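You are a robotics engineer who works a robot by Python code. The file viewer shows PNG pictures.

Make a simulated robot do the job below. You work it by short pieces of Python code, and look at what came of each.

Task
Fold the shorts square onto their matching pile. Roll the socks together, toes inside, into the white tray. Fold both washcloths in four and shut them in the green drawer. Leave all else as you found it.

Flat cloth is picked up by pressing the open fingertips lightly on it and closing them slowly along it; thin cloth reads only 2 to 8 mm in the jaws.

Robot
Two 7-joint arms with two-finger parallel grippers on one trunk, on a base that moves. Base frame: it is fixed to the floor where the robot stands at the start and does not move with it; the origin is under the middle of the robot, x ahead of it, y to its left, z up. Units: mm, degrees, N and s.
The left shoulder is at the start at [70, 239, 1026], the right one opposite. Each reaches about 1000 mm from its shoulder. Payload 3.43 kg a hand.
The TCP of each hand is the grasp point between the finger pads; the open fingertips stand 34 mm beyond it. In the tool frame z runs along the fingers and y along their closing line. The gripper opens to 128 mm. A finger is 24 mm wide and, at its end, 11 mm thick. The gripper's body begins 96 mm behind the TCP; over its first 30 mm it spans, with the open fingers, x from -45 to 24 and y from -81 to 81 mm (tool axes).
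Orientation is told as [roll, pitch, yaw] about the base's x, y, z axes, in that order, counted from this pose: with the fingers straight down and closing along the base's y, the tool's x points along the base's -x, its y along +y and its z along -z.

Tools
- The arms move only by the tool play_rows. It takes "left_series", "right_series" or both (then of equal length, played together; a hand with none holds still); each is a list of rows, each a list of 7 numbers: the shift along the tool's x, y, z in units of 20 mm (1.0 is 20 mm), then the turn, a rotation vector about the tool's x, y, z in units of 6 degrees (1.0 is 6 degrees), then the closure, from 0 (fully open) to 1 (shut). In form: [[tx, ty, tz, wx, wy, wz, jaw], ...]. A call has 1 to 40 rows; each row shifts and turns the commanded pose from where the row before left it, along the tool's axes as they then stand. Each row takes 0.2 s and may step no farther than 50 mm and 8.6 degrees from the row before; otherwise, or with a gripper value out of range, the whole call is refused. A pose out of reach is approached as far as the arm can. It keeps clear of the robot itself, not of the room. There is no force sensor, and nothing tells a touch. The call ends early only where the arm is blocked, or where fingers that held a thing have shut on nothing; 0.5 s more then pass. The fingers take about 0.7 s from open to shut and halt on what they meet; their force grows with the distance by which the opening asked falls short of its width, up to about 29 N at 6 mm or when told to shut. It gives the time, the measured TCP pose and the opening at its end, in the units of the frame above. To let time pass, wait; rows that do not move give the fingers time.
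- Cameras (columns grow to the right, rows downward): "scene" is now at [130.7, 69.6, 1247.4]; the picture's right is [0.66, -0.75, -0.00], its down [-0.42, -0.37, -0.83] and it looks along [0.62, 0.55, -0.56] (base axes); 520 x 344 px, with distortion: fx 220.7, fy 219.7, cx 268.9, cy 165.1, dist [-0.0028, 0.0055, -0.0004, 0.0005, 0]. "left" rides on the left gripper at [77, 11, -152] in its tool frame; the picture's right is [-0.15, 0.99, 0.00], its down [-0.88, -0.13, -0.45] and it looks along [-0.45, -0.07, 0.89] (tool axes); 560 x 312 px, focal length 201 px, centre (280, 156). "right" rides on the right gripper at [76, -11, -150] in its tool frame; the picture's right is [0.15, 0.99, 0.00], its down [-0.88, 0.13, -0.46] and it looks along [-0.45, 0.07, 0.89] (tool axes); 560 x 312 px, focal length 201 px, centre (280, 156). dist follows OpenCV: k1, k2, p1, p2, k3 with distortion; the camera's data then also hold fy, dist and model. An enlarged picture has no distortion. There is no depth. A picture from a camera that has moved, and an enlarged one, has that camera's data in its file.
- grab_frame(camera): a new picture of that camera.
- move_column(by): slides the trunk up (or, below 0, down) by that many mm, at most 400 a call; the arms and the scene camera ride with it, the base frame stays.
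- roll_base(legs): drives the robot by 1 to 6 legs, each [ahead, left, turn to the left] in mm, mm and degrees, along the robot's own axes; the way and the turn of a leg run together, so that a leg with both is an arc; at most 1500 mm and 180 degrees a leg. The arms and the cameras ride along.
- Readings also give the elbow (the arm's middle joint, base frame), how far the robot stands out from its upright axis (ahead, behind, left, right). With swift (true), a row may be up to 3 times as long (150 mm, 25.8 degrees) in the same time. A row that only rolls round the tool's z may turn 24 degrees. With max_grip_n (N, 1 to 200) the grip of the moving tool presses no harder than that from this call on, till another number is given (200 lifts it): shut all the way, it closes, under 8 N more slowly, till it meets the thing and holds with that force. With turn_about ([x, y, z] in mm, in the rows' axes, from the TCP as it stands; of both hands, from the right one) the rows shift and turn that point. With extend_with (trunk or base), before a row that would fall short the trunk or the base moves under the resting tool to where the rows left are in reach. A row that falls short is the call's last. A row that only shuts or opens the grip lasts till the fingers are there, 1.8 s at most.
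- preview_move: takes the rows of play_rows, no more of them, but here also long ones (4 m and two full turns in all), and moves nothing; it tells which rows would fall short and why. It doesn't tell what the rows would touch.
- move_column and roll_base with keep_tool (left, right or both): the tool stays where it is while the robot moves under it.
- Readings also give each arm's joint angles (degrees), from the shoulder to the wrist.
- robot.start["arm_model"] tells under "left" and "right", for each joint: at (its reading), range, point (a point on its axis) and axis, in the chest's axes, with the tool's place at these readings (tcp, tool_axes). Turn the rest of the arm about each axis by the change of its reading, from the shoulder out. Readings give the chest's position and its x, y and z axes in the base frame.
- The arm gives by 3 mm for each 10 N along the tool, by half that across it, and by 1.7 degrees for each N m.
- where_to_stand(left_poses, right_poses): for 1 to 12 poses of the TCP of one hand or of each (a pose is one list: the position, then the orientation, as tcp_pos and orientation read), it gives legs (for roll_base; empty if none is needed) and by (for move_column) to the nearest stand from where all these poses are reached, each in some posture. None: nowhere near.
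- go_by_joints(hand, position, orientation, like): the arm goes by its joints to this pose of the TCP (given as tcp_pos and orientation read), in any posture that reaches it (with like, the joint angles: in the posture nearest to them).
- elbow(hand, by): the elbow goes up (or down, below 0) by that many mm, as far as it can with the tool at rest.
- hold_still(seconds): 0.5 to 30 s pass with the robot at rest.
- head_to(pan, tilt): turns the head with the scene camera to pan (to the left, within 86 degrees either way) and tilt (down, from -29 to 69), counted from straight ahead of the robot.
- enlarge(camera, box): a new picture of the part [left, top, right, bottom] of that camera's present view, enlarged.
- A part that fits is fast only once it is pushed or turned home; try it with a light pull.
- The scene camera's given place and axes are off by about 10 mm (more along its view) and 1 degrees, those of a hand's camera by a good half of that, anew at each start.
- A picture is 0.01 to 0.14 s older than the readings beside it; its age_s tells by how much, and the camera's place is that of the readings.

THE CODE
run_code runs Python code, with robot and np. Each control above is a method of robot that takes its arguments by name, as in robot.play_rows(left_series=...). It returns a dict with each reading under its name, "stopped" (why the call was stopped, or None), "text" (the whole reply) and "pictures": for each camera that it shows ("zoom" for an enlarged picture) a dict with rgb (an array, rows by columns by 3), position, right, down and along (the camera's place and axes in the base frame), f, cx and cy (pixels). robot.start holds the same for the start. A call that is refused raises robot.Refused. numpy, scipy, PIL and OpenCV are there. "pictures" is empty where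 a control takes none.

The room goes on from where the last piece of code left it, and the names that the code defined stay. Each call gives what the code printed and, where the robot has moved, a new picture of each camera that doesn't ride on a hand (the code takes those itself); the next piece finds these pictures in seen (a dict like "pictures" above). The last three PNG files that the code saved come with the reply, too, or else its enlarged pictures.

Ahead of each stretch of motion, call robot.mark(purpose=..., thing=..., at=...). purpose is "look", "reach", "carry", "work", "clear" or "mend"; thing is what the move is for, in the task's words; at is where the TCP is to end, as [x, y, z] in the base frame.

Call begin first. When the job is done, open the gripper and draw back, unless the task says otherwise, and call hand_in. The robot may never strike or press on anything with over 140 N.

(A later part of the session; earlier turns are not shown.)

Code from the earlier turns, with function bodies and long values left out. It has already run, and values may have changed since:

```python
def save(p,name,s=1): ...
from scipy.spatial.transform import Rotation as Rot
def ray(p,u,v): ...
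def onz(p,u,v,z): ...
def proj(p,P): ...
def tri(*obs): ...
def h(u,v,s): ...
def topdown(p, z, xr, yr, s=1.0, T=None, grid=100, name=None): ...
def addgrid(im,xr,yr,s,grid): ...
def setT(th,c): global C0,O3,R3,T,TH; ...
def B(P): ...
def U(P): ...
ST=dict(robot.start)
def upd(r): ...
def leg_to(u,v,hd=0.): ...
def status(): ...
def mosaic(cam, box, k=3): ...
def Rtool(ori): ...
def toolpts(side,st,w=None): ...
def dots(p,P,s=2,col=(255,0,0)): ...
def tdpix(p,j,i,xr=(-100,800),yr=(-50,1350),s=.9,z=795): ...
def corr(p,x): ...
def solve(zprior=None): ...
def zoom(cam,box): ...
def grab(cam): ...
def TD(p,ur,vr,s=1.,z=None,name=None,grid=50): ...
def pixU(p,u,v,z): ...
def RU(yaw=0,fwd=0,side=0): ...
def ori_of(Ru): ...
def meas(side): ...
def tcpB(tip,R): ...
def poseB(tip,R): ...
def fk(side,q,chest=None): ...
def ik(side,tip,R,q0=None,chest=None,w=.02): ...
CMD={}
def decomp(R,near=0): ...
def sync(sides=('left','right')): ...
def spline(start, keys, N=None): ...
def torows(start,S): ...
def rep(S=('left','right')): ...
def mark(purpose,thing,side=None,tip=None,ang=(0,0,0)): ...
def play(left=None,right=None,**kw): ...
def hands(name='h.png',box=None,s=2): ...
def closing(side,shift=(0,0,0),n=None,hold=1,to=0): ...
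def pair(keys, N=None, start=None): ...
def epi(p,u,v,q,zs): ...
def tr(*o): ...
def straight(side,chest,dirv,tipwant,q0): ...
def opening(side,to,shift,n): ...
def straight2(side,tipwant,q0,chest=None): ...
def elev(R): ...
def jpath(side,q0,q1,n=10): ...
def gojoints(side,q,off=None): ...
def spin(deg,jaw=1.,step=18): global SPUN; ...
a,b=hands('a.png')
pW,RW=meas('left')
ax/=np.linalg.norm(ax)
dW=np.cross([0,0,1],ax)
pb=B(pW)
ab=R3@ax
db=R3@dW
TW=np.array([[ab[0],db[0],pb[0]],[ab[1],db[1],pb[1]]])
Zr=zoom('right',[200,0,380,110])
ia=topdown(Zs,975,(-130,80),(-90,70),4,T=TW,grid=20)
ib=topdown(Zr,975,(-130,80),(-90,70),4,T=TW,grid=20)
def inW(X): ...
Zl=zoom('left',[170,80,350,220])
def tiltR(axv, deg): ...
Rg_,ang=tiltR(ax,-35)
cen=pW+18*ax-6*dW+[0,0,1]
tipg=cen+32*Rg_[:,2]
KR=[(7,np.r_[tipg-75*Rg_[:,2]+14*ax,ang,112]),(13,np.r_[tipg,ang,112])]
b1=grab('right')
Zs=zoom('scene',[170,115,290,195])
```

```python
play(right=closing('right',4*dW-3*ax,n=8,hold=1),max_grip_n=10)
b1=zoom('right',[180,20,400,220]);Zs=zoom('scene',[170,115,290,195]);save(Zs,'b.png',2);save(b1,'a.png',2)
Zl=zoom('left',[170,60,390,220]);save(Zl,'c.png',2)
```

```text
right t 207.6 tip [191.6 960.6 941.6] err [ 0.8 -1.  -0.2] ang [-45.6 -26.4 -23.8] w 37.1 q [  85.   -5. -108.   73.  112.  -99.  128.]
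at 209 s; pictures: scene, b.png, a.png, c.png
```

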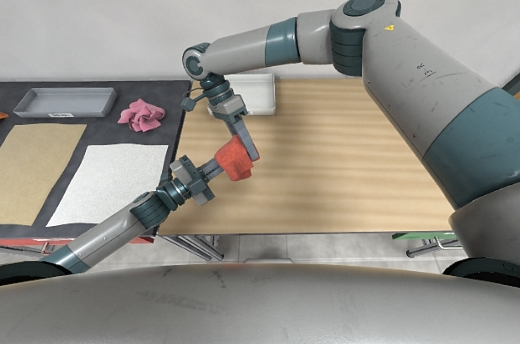

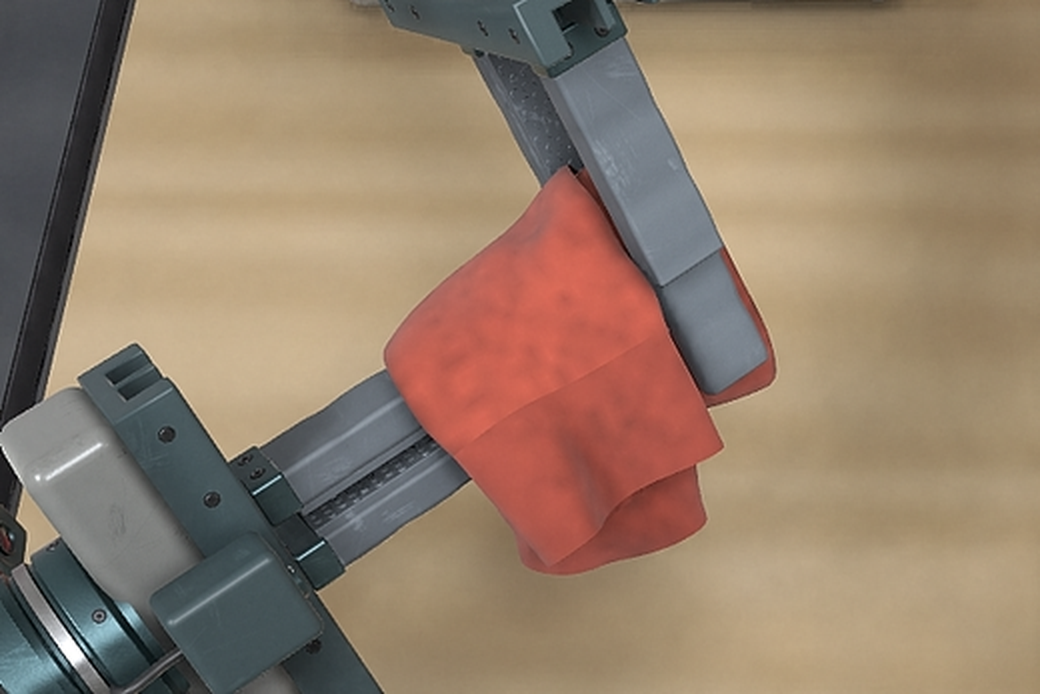

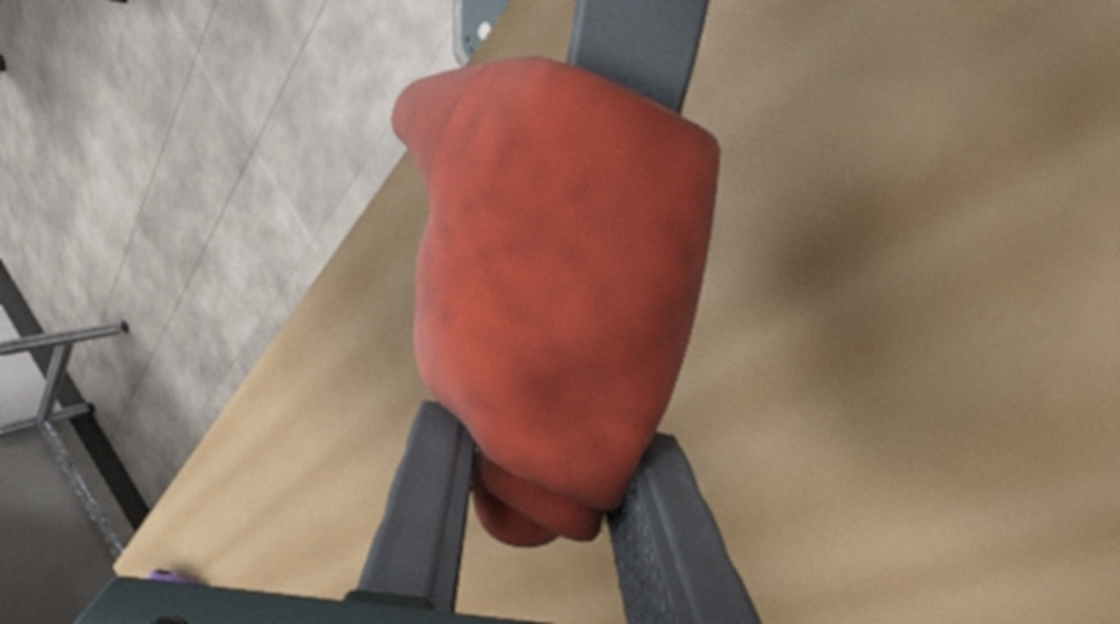

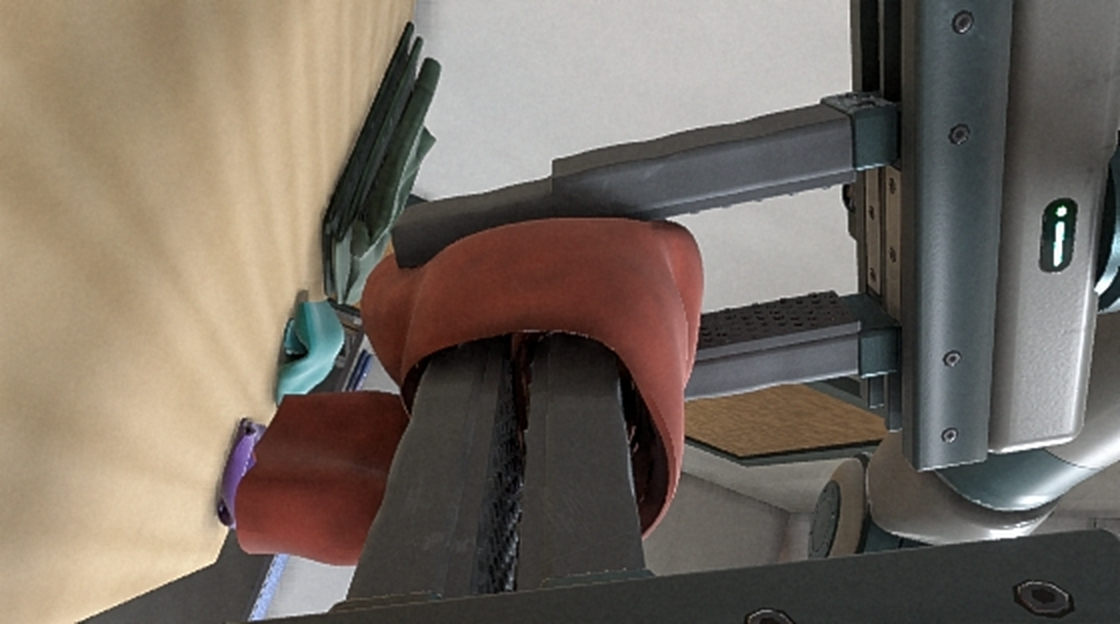

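```python
r=upd(robot.play_rows(left_series=[[0,0,0,0,0,0,1-9/128]]));print(ST['left_gripper_width'],ST['left_joint angles'])
mark('work','socks',tip=CMD['right'][:3]+100*ax,ang=ang)
play(right=[(8,CMD['right'][:3]+32*ax)])
b1=zoom('right',[180,0,400,200]);Zs=zoom('scene',[170,115,290,195]);save(Zs,'b.png',2);save(b1,'a.png',2)
Zl=zoom('left',[170,60,390,220]);save(Zl,'c.png',2)
```

```text
8.3 [-4.2, 45.2, -39.1, 125.6, 163.5, -0.3, 168.0]
right t 212.7 tip [211.  936.9 942.1] err [0.2 0.3 0.3] ang [-45.7 -26.5 -23.8] w 7.1 q [  86.   -3. -108.   73.  111. -100.  126.]
at 213 s; pictures: scene, b.png, a.png, c.png
```

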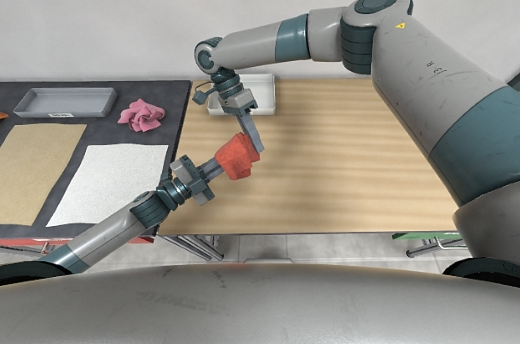

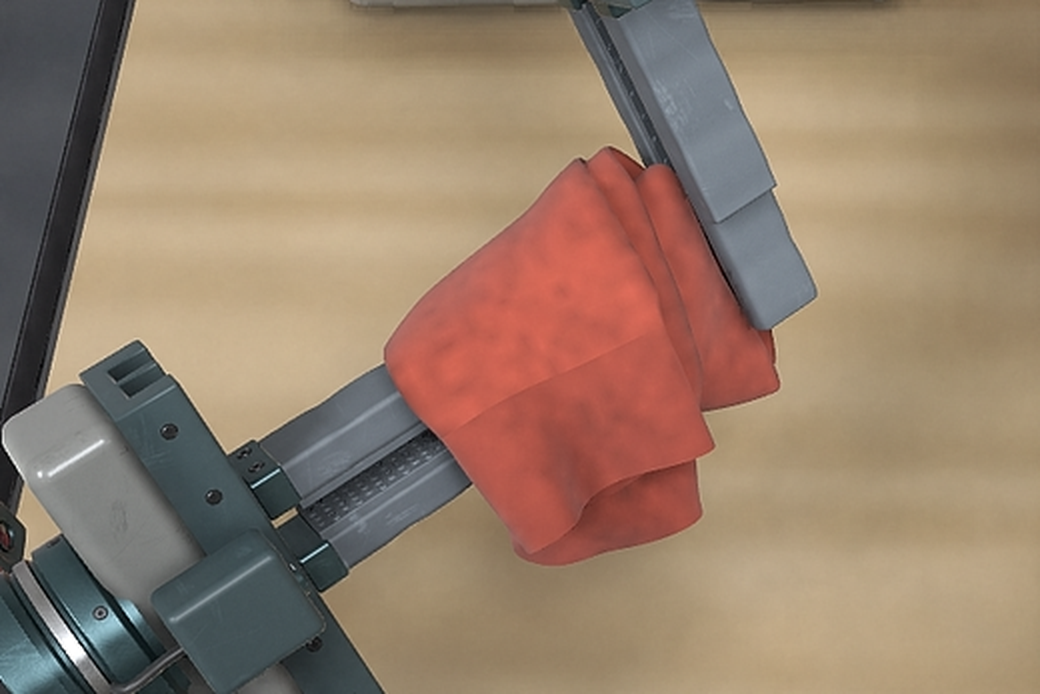

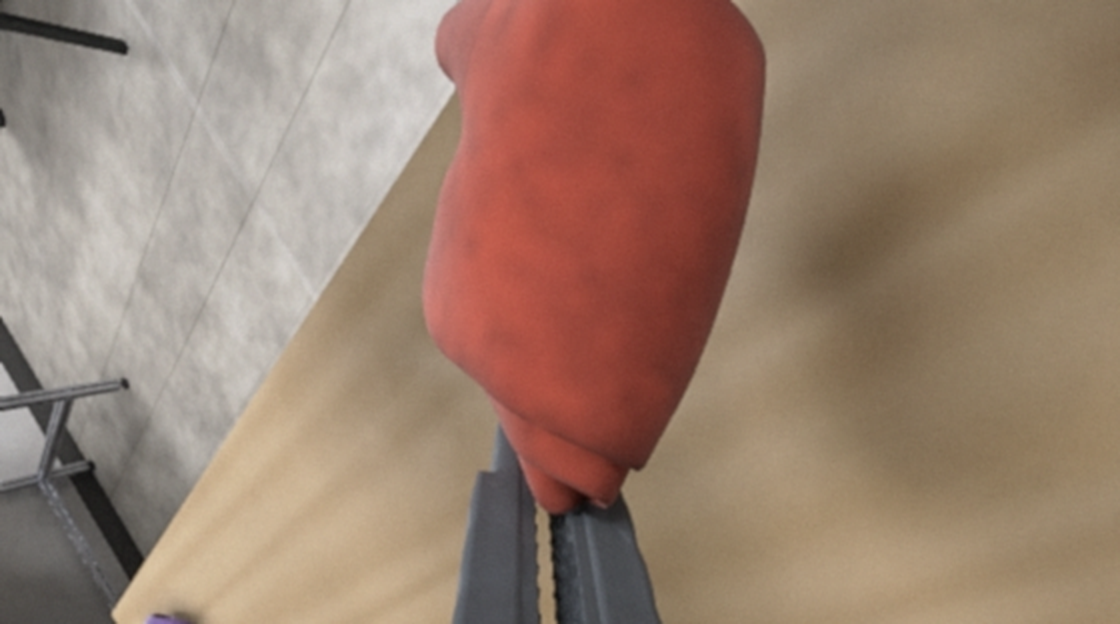

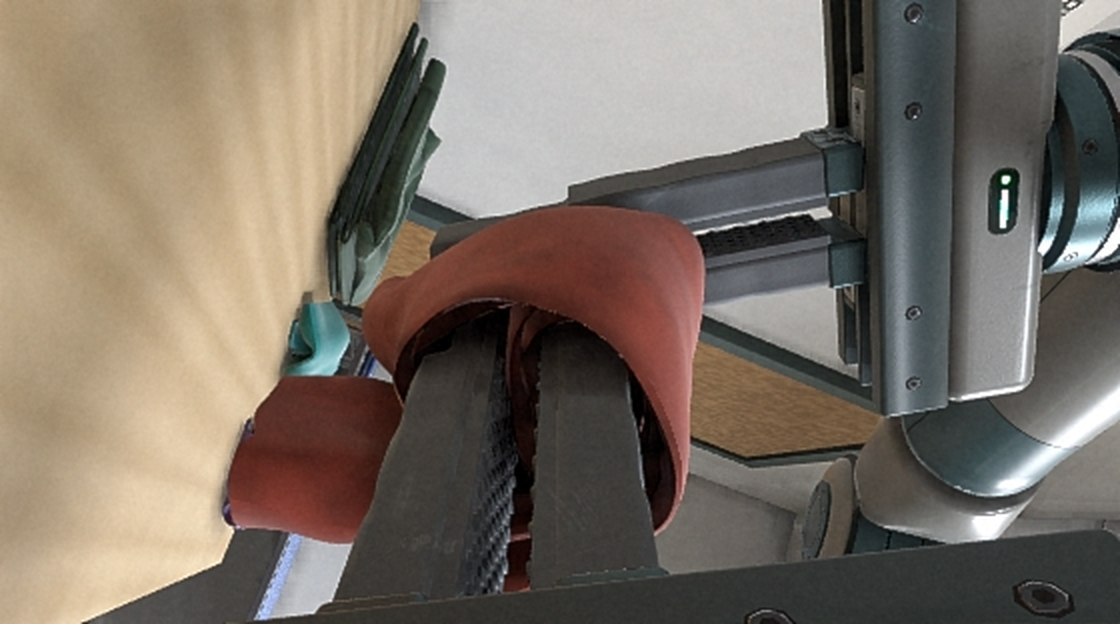

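```python
play(right=[(6,CMD['right'][:3]+20*ax)],max_grip_n=25)
b1=zoom('right',[160,0,420,200]);Zs=zoom('scene',[170,115,290,195]);save(b1,'a.png',2)
topdown(Zs,975,(-130,110),(-90,70),4,T=TW,grid=20,name='b.png')
Zl=zoom('left',[170,60,390,220]);save(Zl,'c.png',2)
```

```text
right t 214.3 tip [223.5 921.5 942.3] err [0.2 0.5 0.4] ang [-45.7 -26.7 -23.3] w 4.1 q [  86.   -1. -108.   72.  111. -100.  123.]
at 214 s; pictures: scene, a.png, b.png, c.png
```

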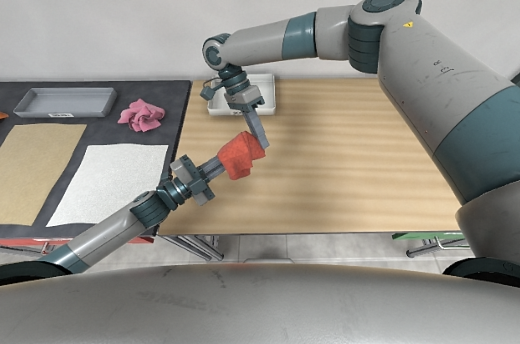

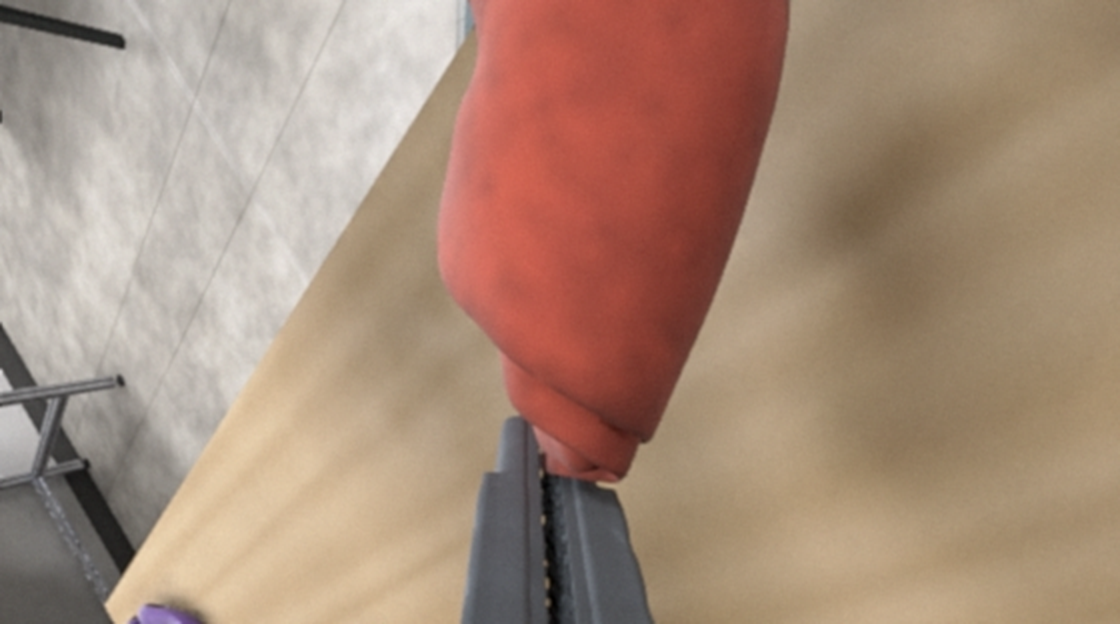

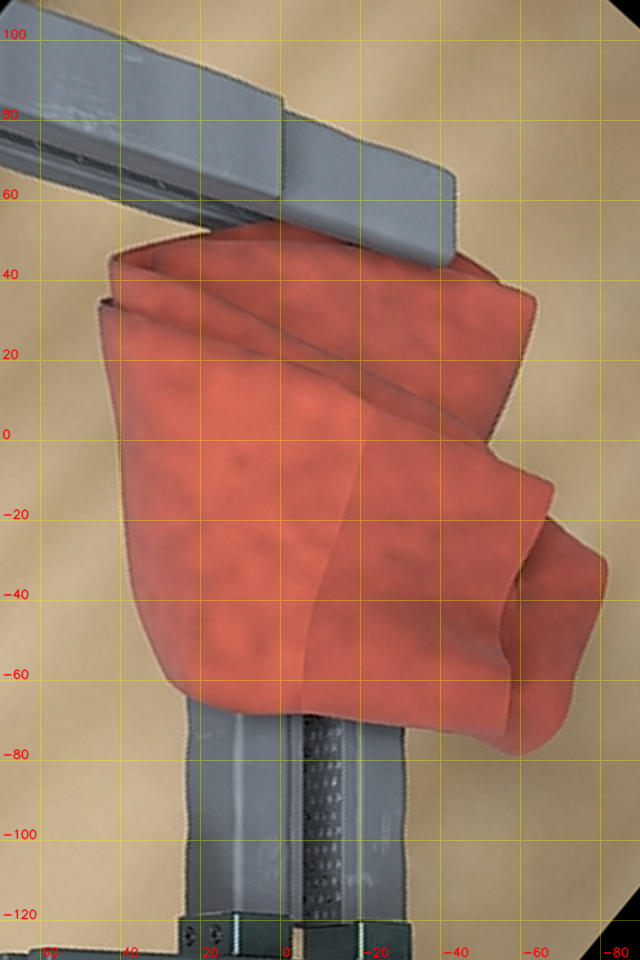

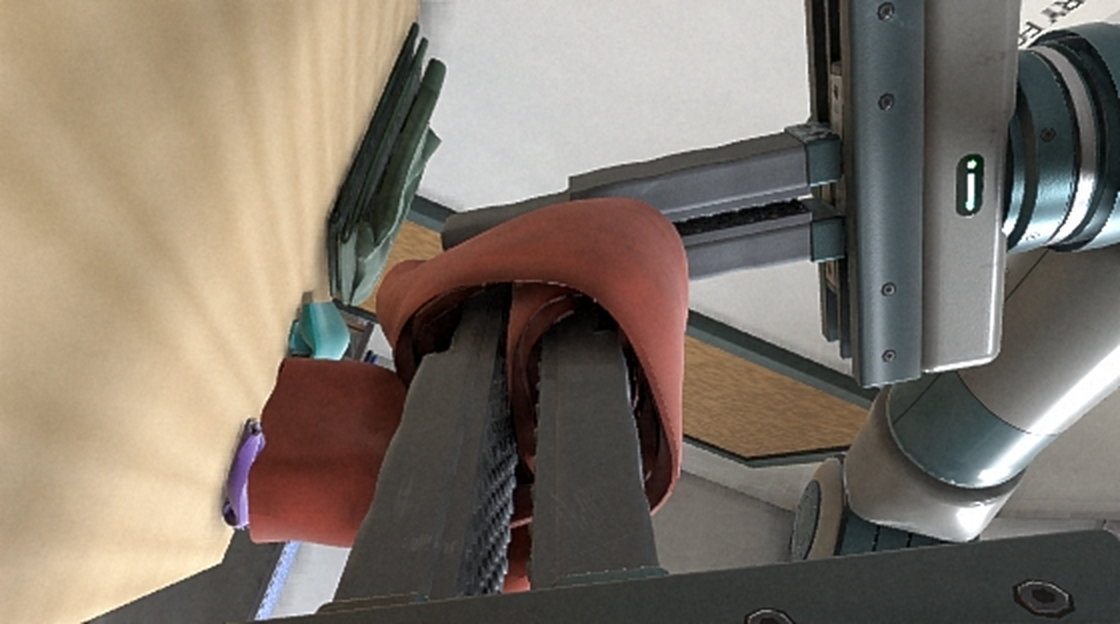

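```python
c0=CMD['right'][:3].copy();s0=(c0-pW)@ax;print(s0)
zt_=RU(*CMD['right'][3:6])[:,2]
tgt=c0+(30-s0)*ax+15*zt_
play(right=[(2,np.r_[c0+[0,0,.5],ang,40]),(7,np.r_[tgt,ang,58])],quiet=True)
play(right=closing('right',-.5*ax,n=4,hold=1))
b1=zoom('right',[160,0,420,200]);Zs=zoom('scene',[170,115,290,195]);save(b1,'a.png',2)
topdown(Zs,975,(-130,110),(-90,70),4,T=TW,grid=20,name='b.png');
```

```text
66.99999999999987
right t 219.6 tip [193.6 944.8 929.8] err [ 0.5 -0.1  0.3] ang [-46.  -26.4 -23.4] w 12.9 q [  85.   -4. -109.   75.  111.  -98.  128.]
at 220 s; pictures: scene, a.png, b.png
```

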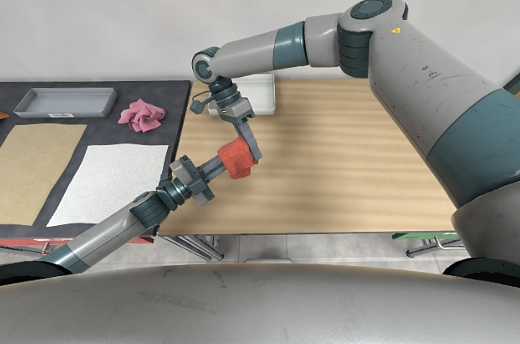

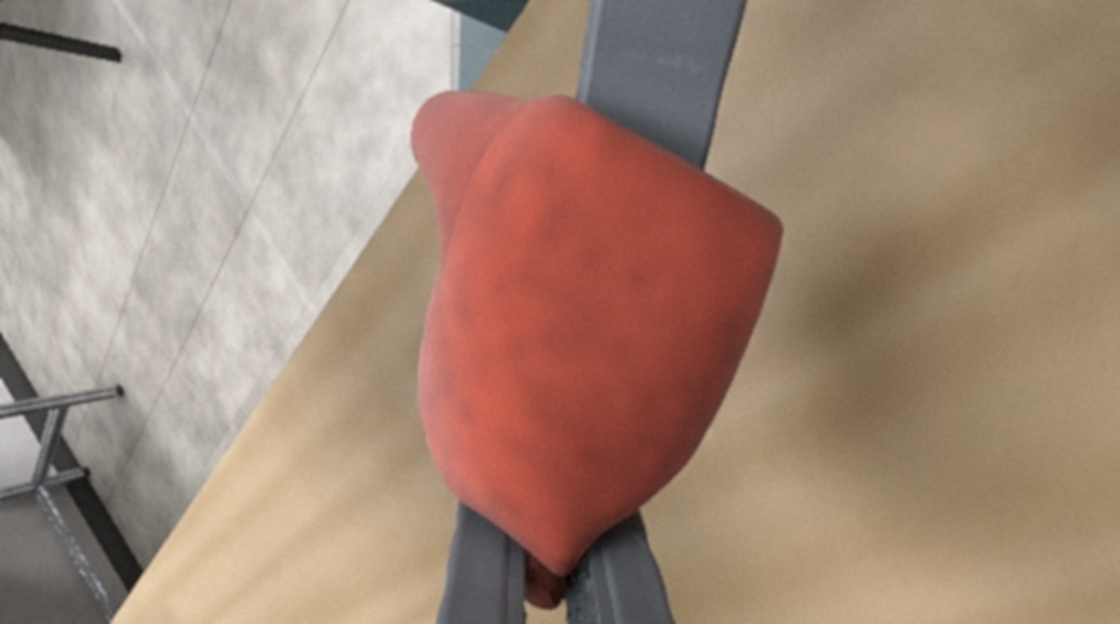

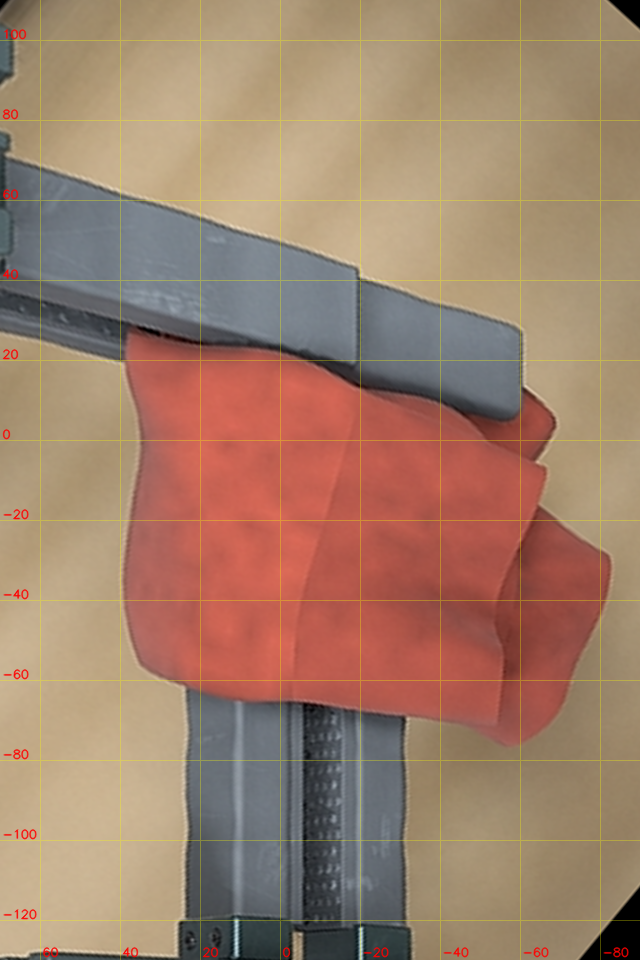

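```python
play(right=[(8,CMD['right'][:3]+36*ax)])
b1=zoom('right',[160,0,420,200]);Zs=zoom('scene',[170,115,290,195]);save(b1,'a.png',2)
topdown(Zs,975,(-130,110),(-90,70),4,T=TW,grid=20,name='b.png')
Zl=zoom('left',[170,60,390,220]);save(Zl,'c.png',2)
```

```text
right t 221.8 tip [215.8 916.4 929.7] err [ 0.2 -0.4  0.1] ang [-45.8 -26.4 -23.6] w 11.6 q [  85.   -1. -109.   74.  110.  -99.  124.]
at 224 s; pictures: scene, a.png, b.png, c.png
```

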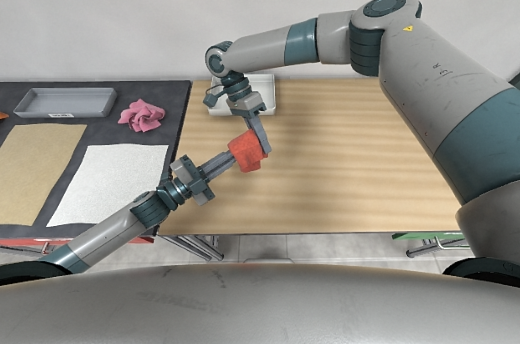

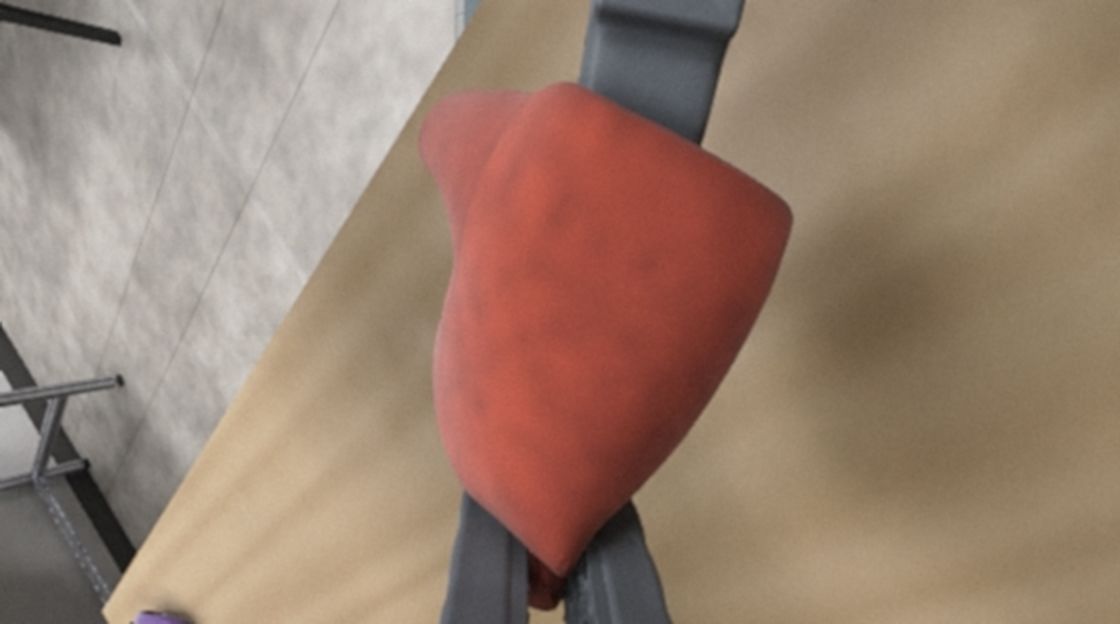

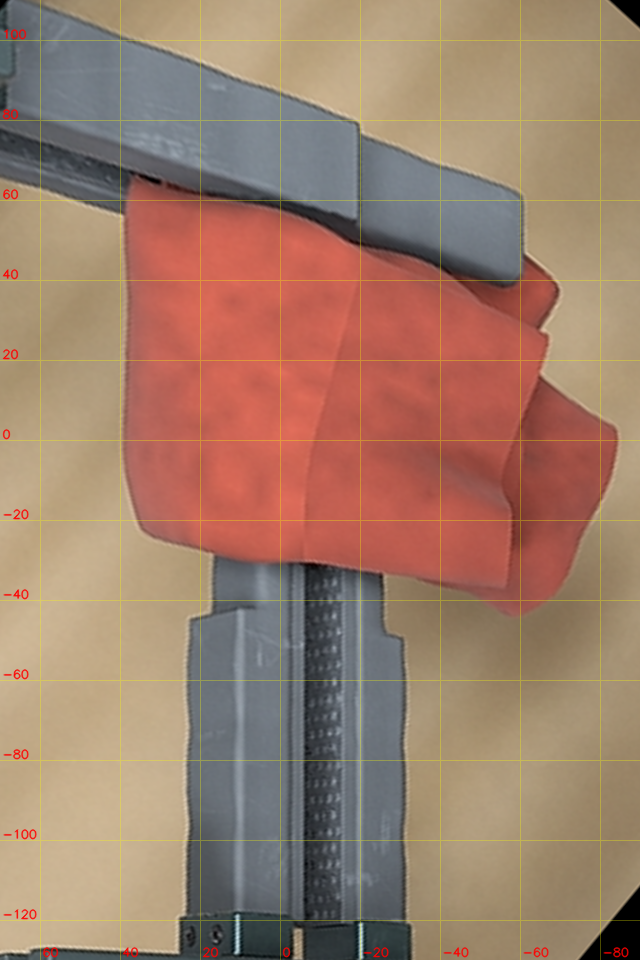

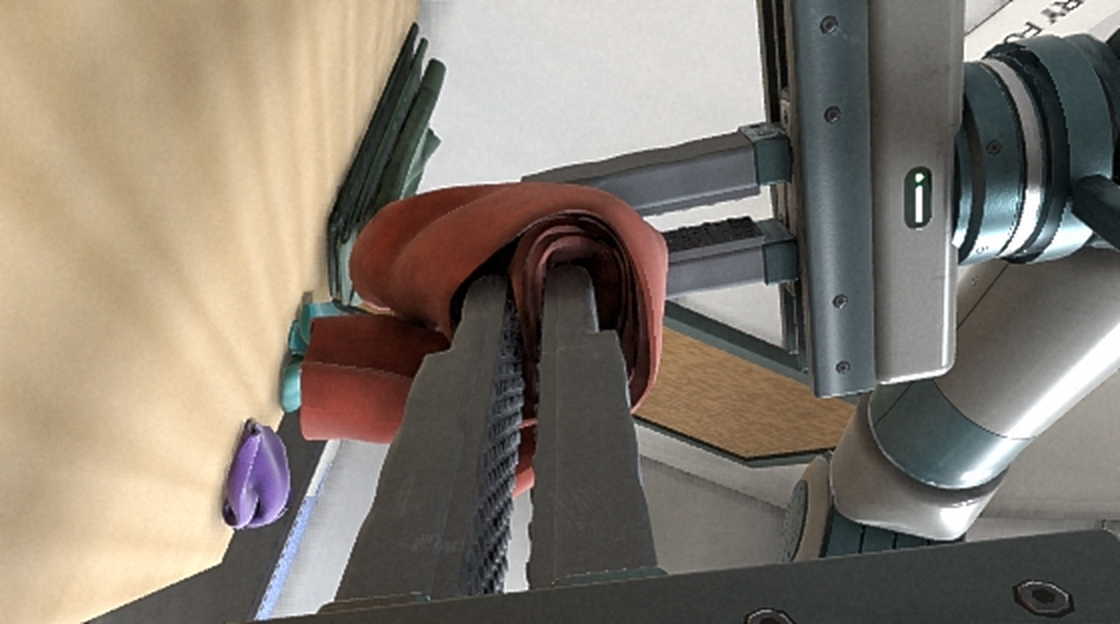

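```python
c0=CMD['right'][:3].copy()
play(right=[(8,c0+56*ax)],quiet=True)
Zl=zoom('left',[190,70,370,200]);save(Zl,'c.png',2)
mark('carry','socks',tip=[590,965,816],ang=(-90,45,0))
KR=[(4,np.r_[c0+75*ax+[15,0,10],-48,-20,-20]),(16,[440,880,930,-90,45,0])]
play(right=KR,preview=True)
play(right=KR)
b1=grab('right');Zs=zoom('scene',[200,80,340,173]);save(b1,'a.png',2);save(Zs,'b.png',2)
Zl2=zoom('left',[100,0,400,168]);save(np.vstack([Zl['rgb'],Zl2['rgb']]),'c.png',2)
```

```text
{'right': (np.float64(11.9), np.float64(8.1))} every row is in reach
right t 229.6 tip [439.8 880.2 930.6] err [-0.2  0.2  0.6] ang [-89.7  45.2   0.2] w 9.9 q [ 63.  21. -85. 104.  19. -84. 172.]
at 230 s; pictures: scene, a.png, b.png, c.png
```

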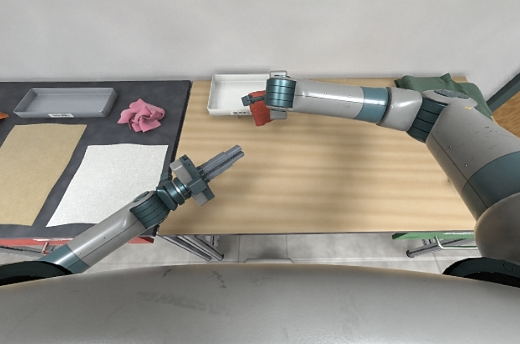

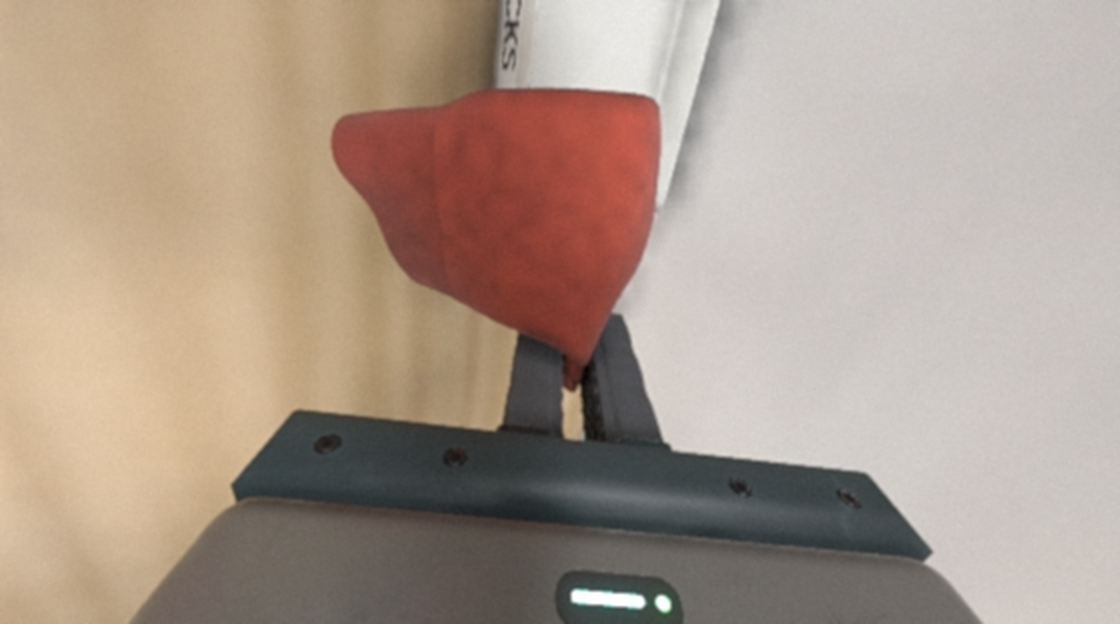

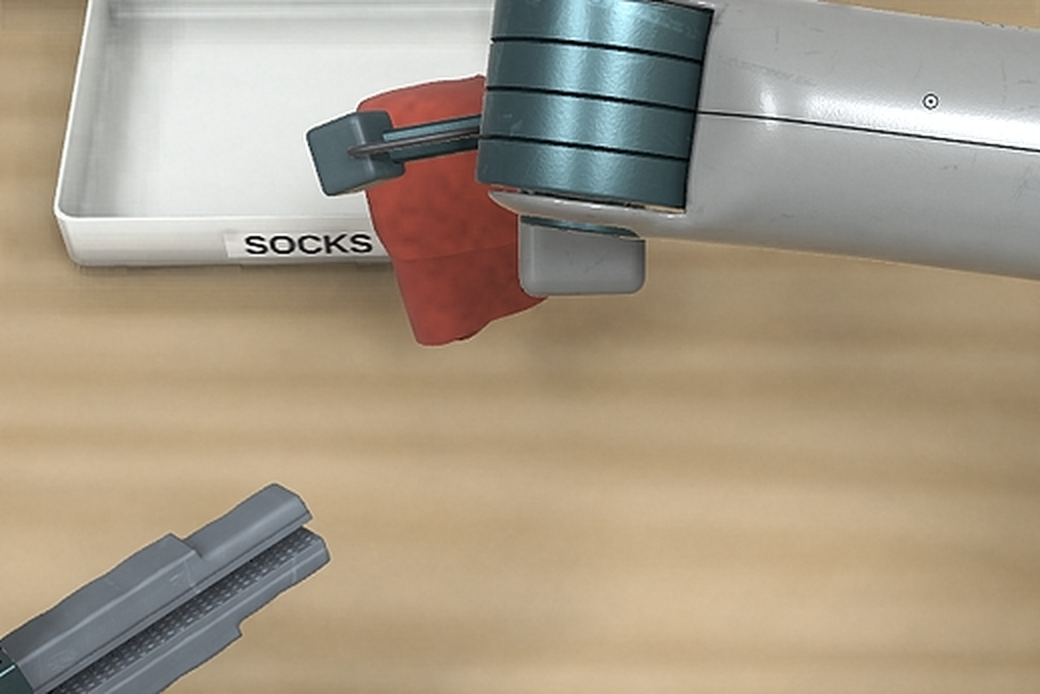

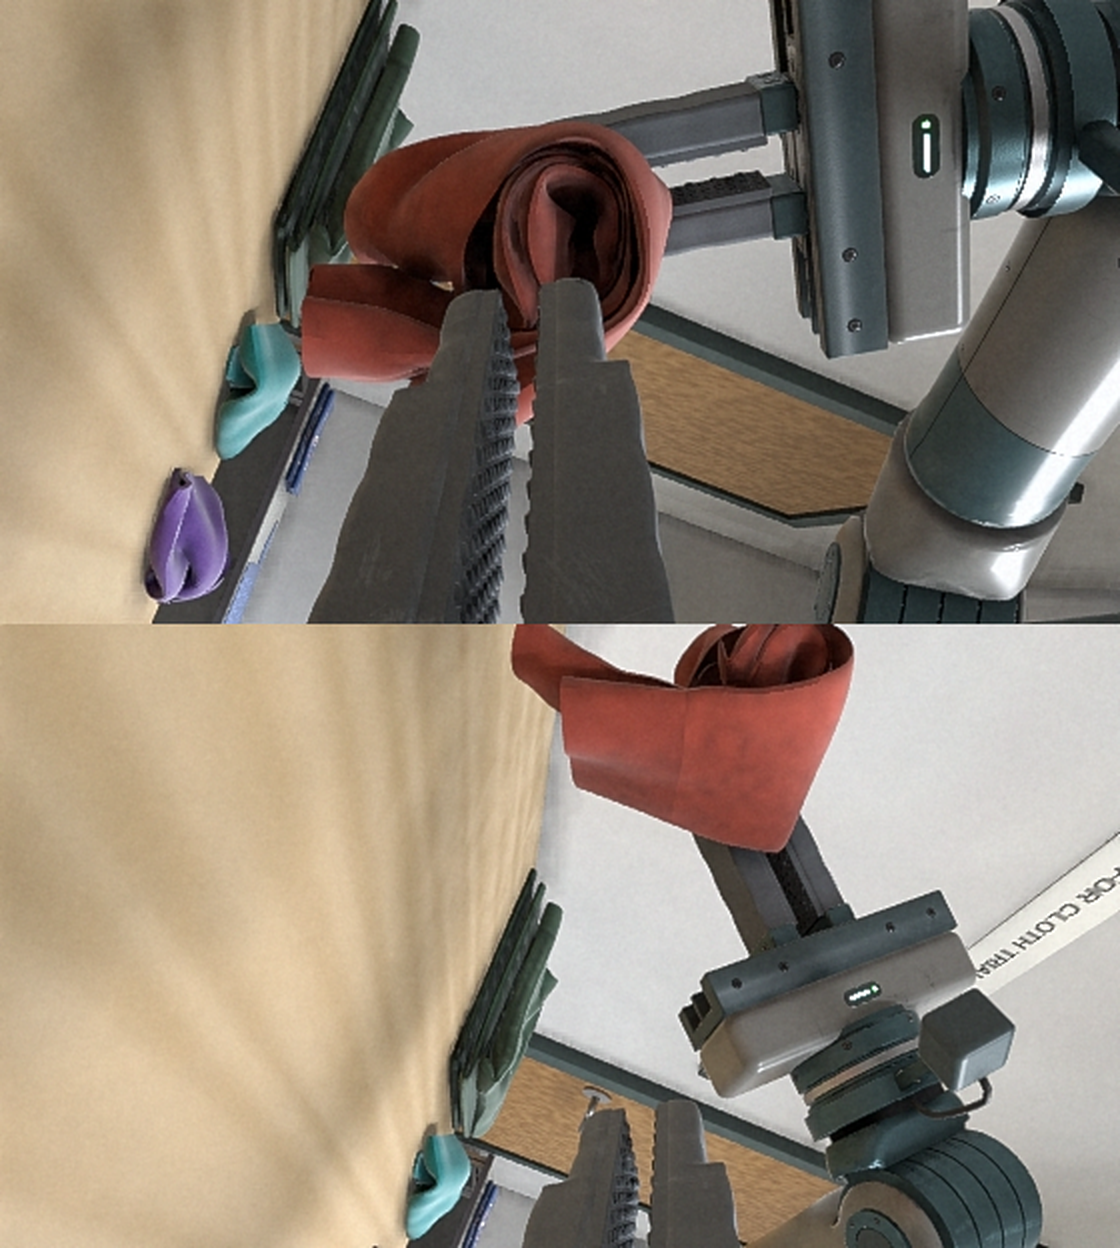

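```python
Zl3=zoom('left',[200,0,380,100]);save(Zl3,'a.png',2)
tipR=meas('right')[0]
for nm,o in [('outer cuff',((Zl2,560,53,2),(Zs,420,343,2),(b1,335,135,2))),('roll rear top L',((Zl2,845,45,2),(Zs,365,160,2)))]:
    X,e=tr(*o);print(nm,X-tipR,e)
def onv(p,u,v,vv):
    o,d=ray(p,u,v);o=U(o);d=d@R3;return o+d*(vv-o[1])/d[1]
for px in[(560,53),(513,45),(853,40),(677,45),(690,64)]: print(px,onv(Zl2,*h(*px,2),975)-tipR)
ch=np.r_[U(ST['chest position'])+[100,0,0]]
for tp in([665,965,870],[590,965,820]):
    for c_ in(None,ch):
        q,e=ik('right',np.array(tp,float),RU(-90,45),None,c_);print(tp,q,round(e,1))
```

```text
outer cuff [-89.6  67.8 -45.7] [6.0, 0.8, 6.4]
roll rear top L [-55.1  92.9  42.8] [6.6, 6.6]
(560, 53) [-106.9   94.8  -39.1]
(513, 45) [-112.2   94.8  -52.8]
(853, 40) [-45.1  94.8  49.1]
(677, 45) [-82.9  94.8  -6.7]
(690, 64) [-87.4  94.8  -0.5]
[665, 965, 870] [ 67.9 -17.4 -75.4  10.   31.2 -35.5 139.1] 11.9
[665, 965, 870] [ 63.4   2.3 -84.6  61.   21.2 -62.3 164. ] 0.0
[590, 965, 820] [ 61.5  -4.3 -85.3  43.3  21.1 -50.7 161.1] 0.0
[590, 965, 820] [ 55.4   6.  -84.5  73.5  11.9 -69.1 170. ] 0.0
at 230 s; pictures: a.png
```

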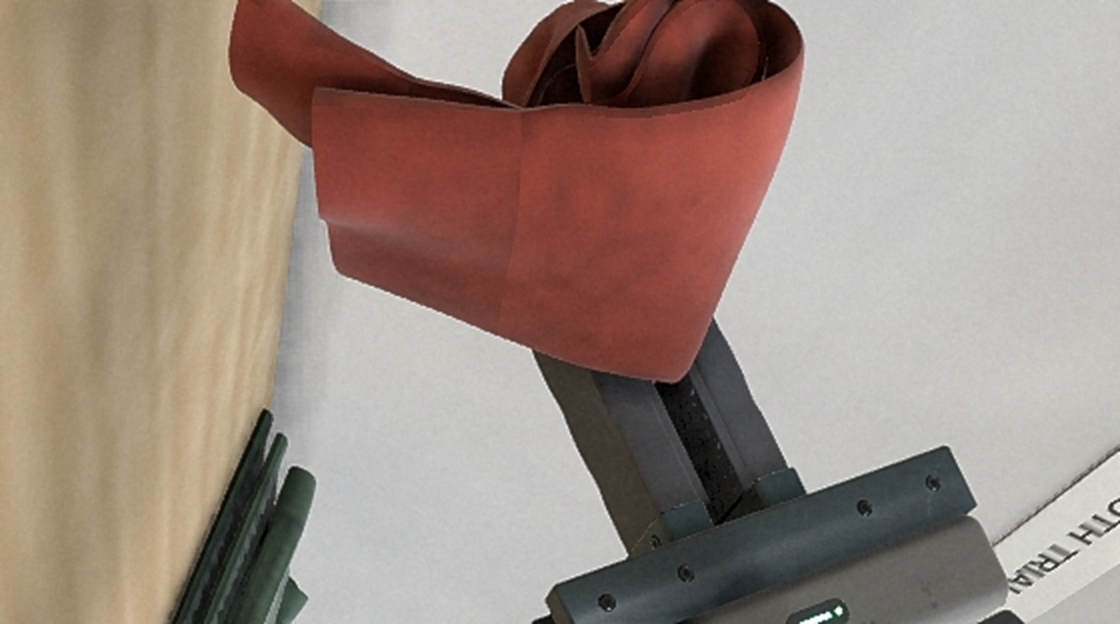

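```python
mark('carry','socks',tip=[585,952,820],ang=(-90,50,0))
KR=[(4,[500,905,925,-90,47,0]),(11,[652,950,885,-90,50,0]),(14,[650,950,862]),(19,[615,950,836]),(24,[585,950,820])]
play(right=KR,preview=True)
play(right=KR)
b1=grab('right');Zs=zoom('scene',[190,60,310,140]);save(b1,'a.png',2);save(Zs,'b.png',2)
a=grab('left');save(a,'c.png',2)
```

```text
{'right': (np.float64(30.6), np.float64(0.7))} every row is in reach
right t 235.6 tip [586.1 950.7 820.8] err [1.1 0.7 0.8] ang [-90.   50.2   0. ] w 9.7 q [ 51.  -2. -64.  52.  -0. -54. 155.]
at 236 s; pictures: scene, a.png, b.png, c.png
```

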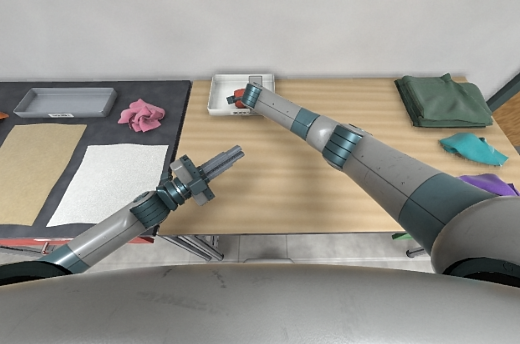

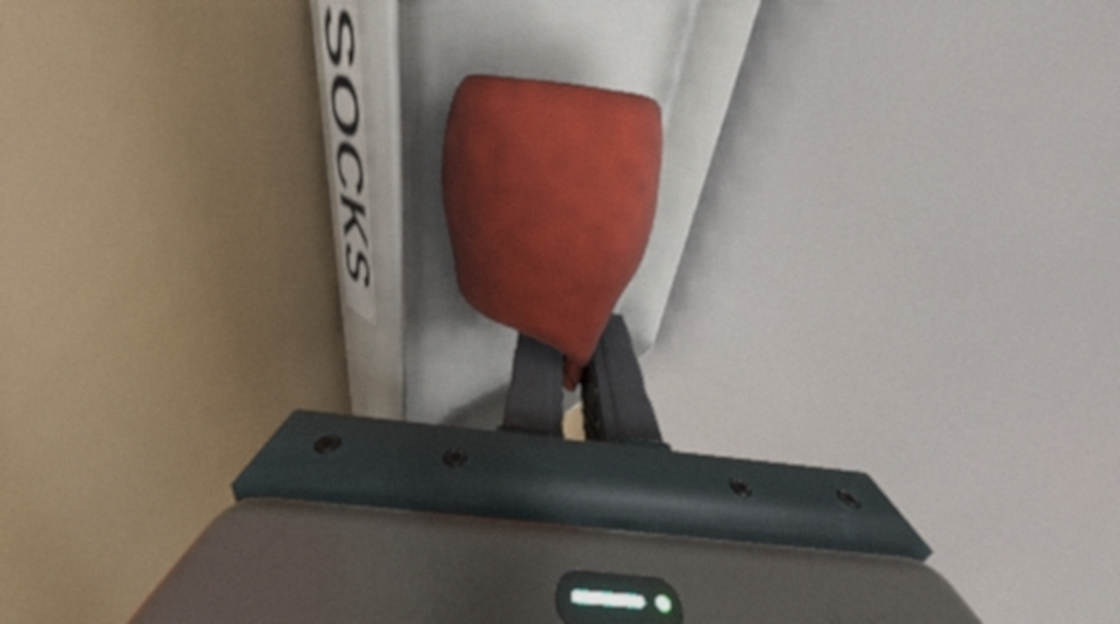

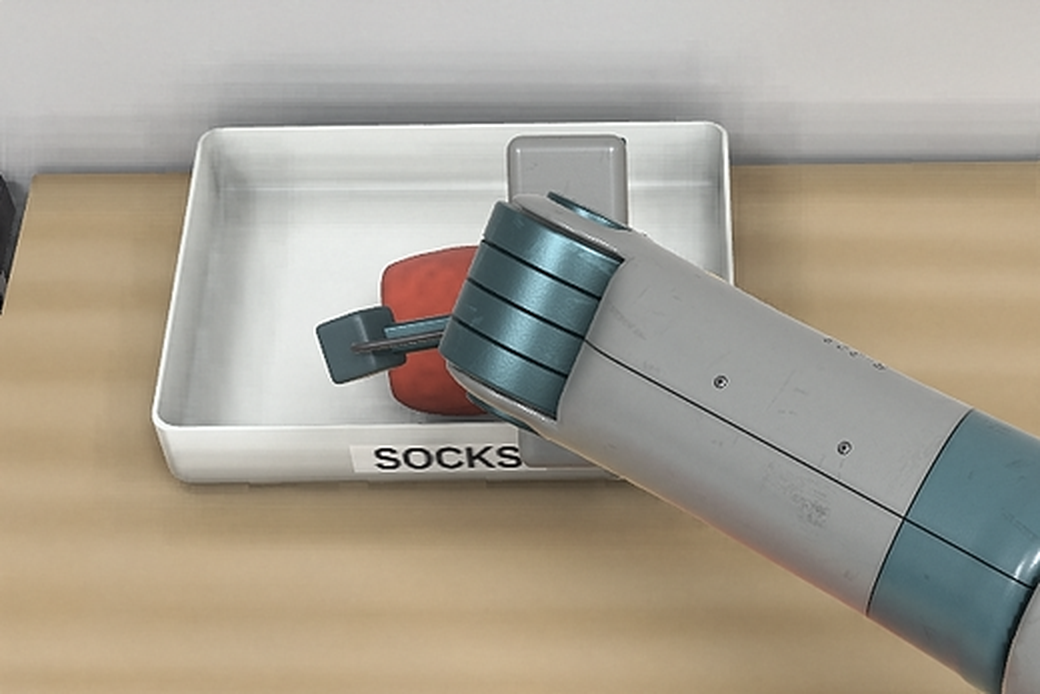

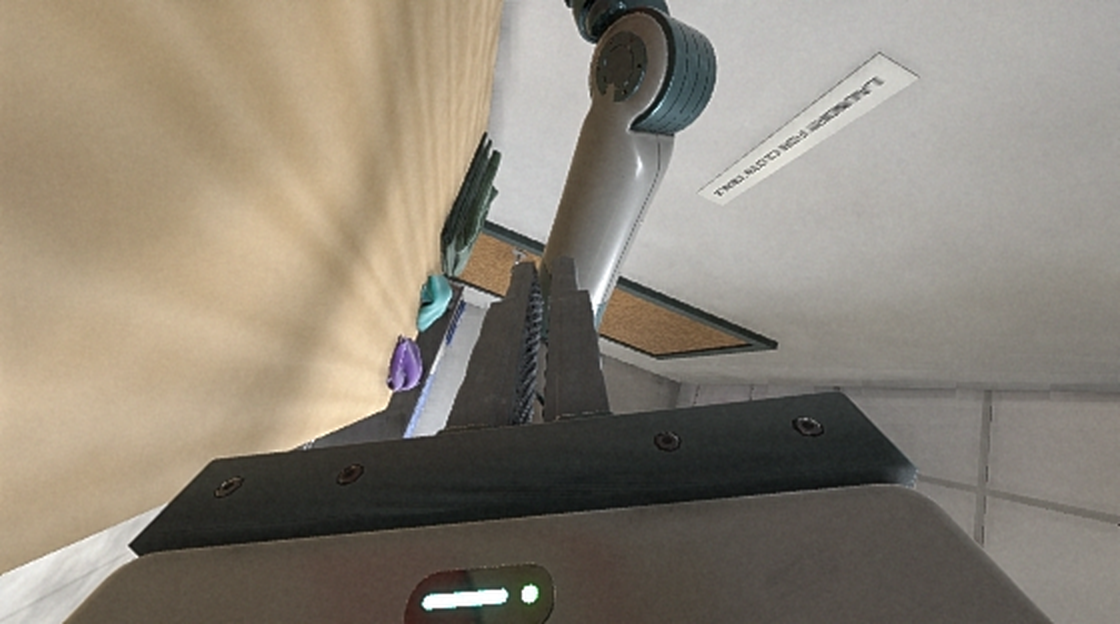

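```python
mark('clear','socks',tip=[480,880,950],ang=(-80,25,0))
play(right=[(3,[592,950,828,-90,50,0,30]),(8,[592,912,832,-90,50,0,34]),(13,[540,900,895,-88,42,0]),(19,[450,860,950,-75,20,0,44])],max_grip_n=200)
b1=zoom('right',[150,0,450,168]);Zs=zoom('scene',[195,65,295,130]);save(b1,'a.png',2);save(Zs,'b.png',2)
```

```text
right t 239.9 tip [450.6 859.7 950.3] err [ 0.6 -0.3  0.3] ang [-74.9  20.2   0.2] w 43.7 q [ 59.  15. -58.  88.  40. -98. 130.]
at 240 s; pictures: scene, a.png, b.png
```

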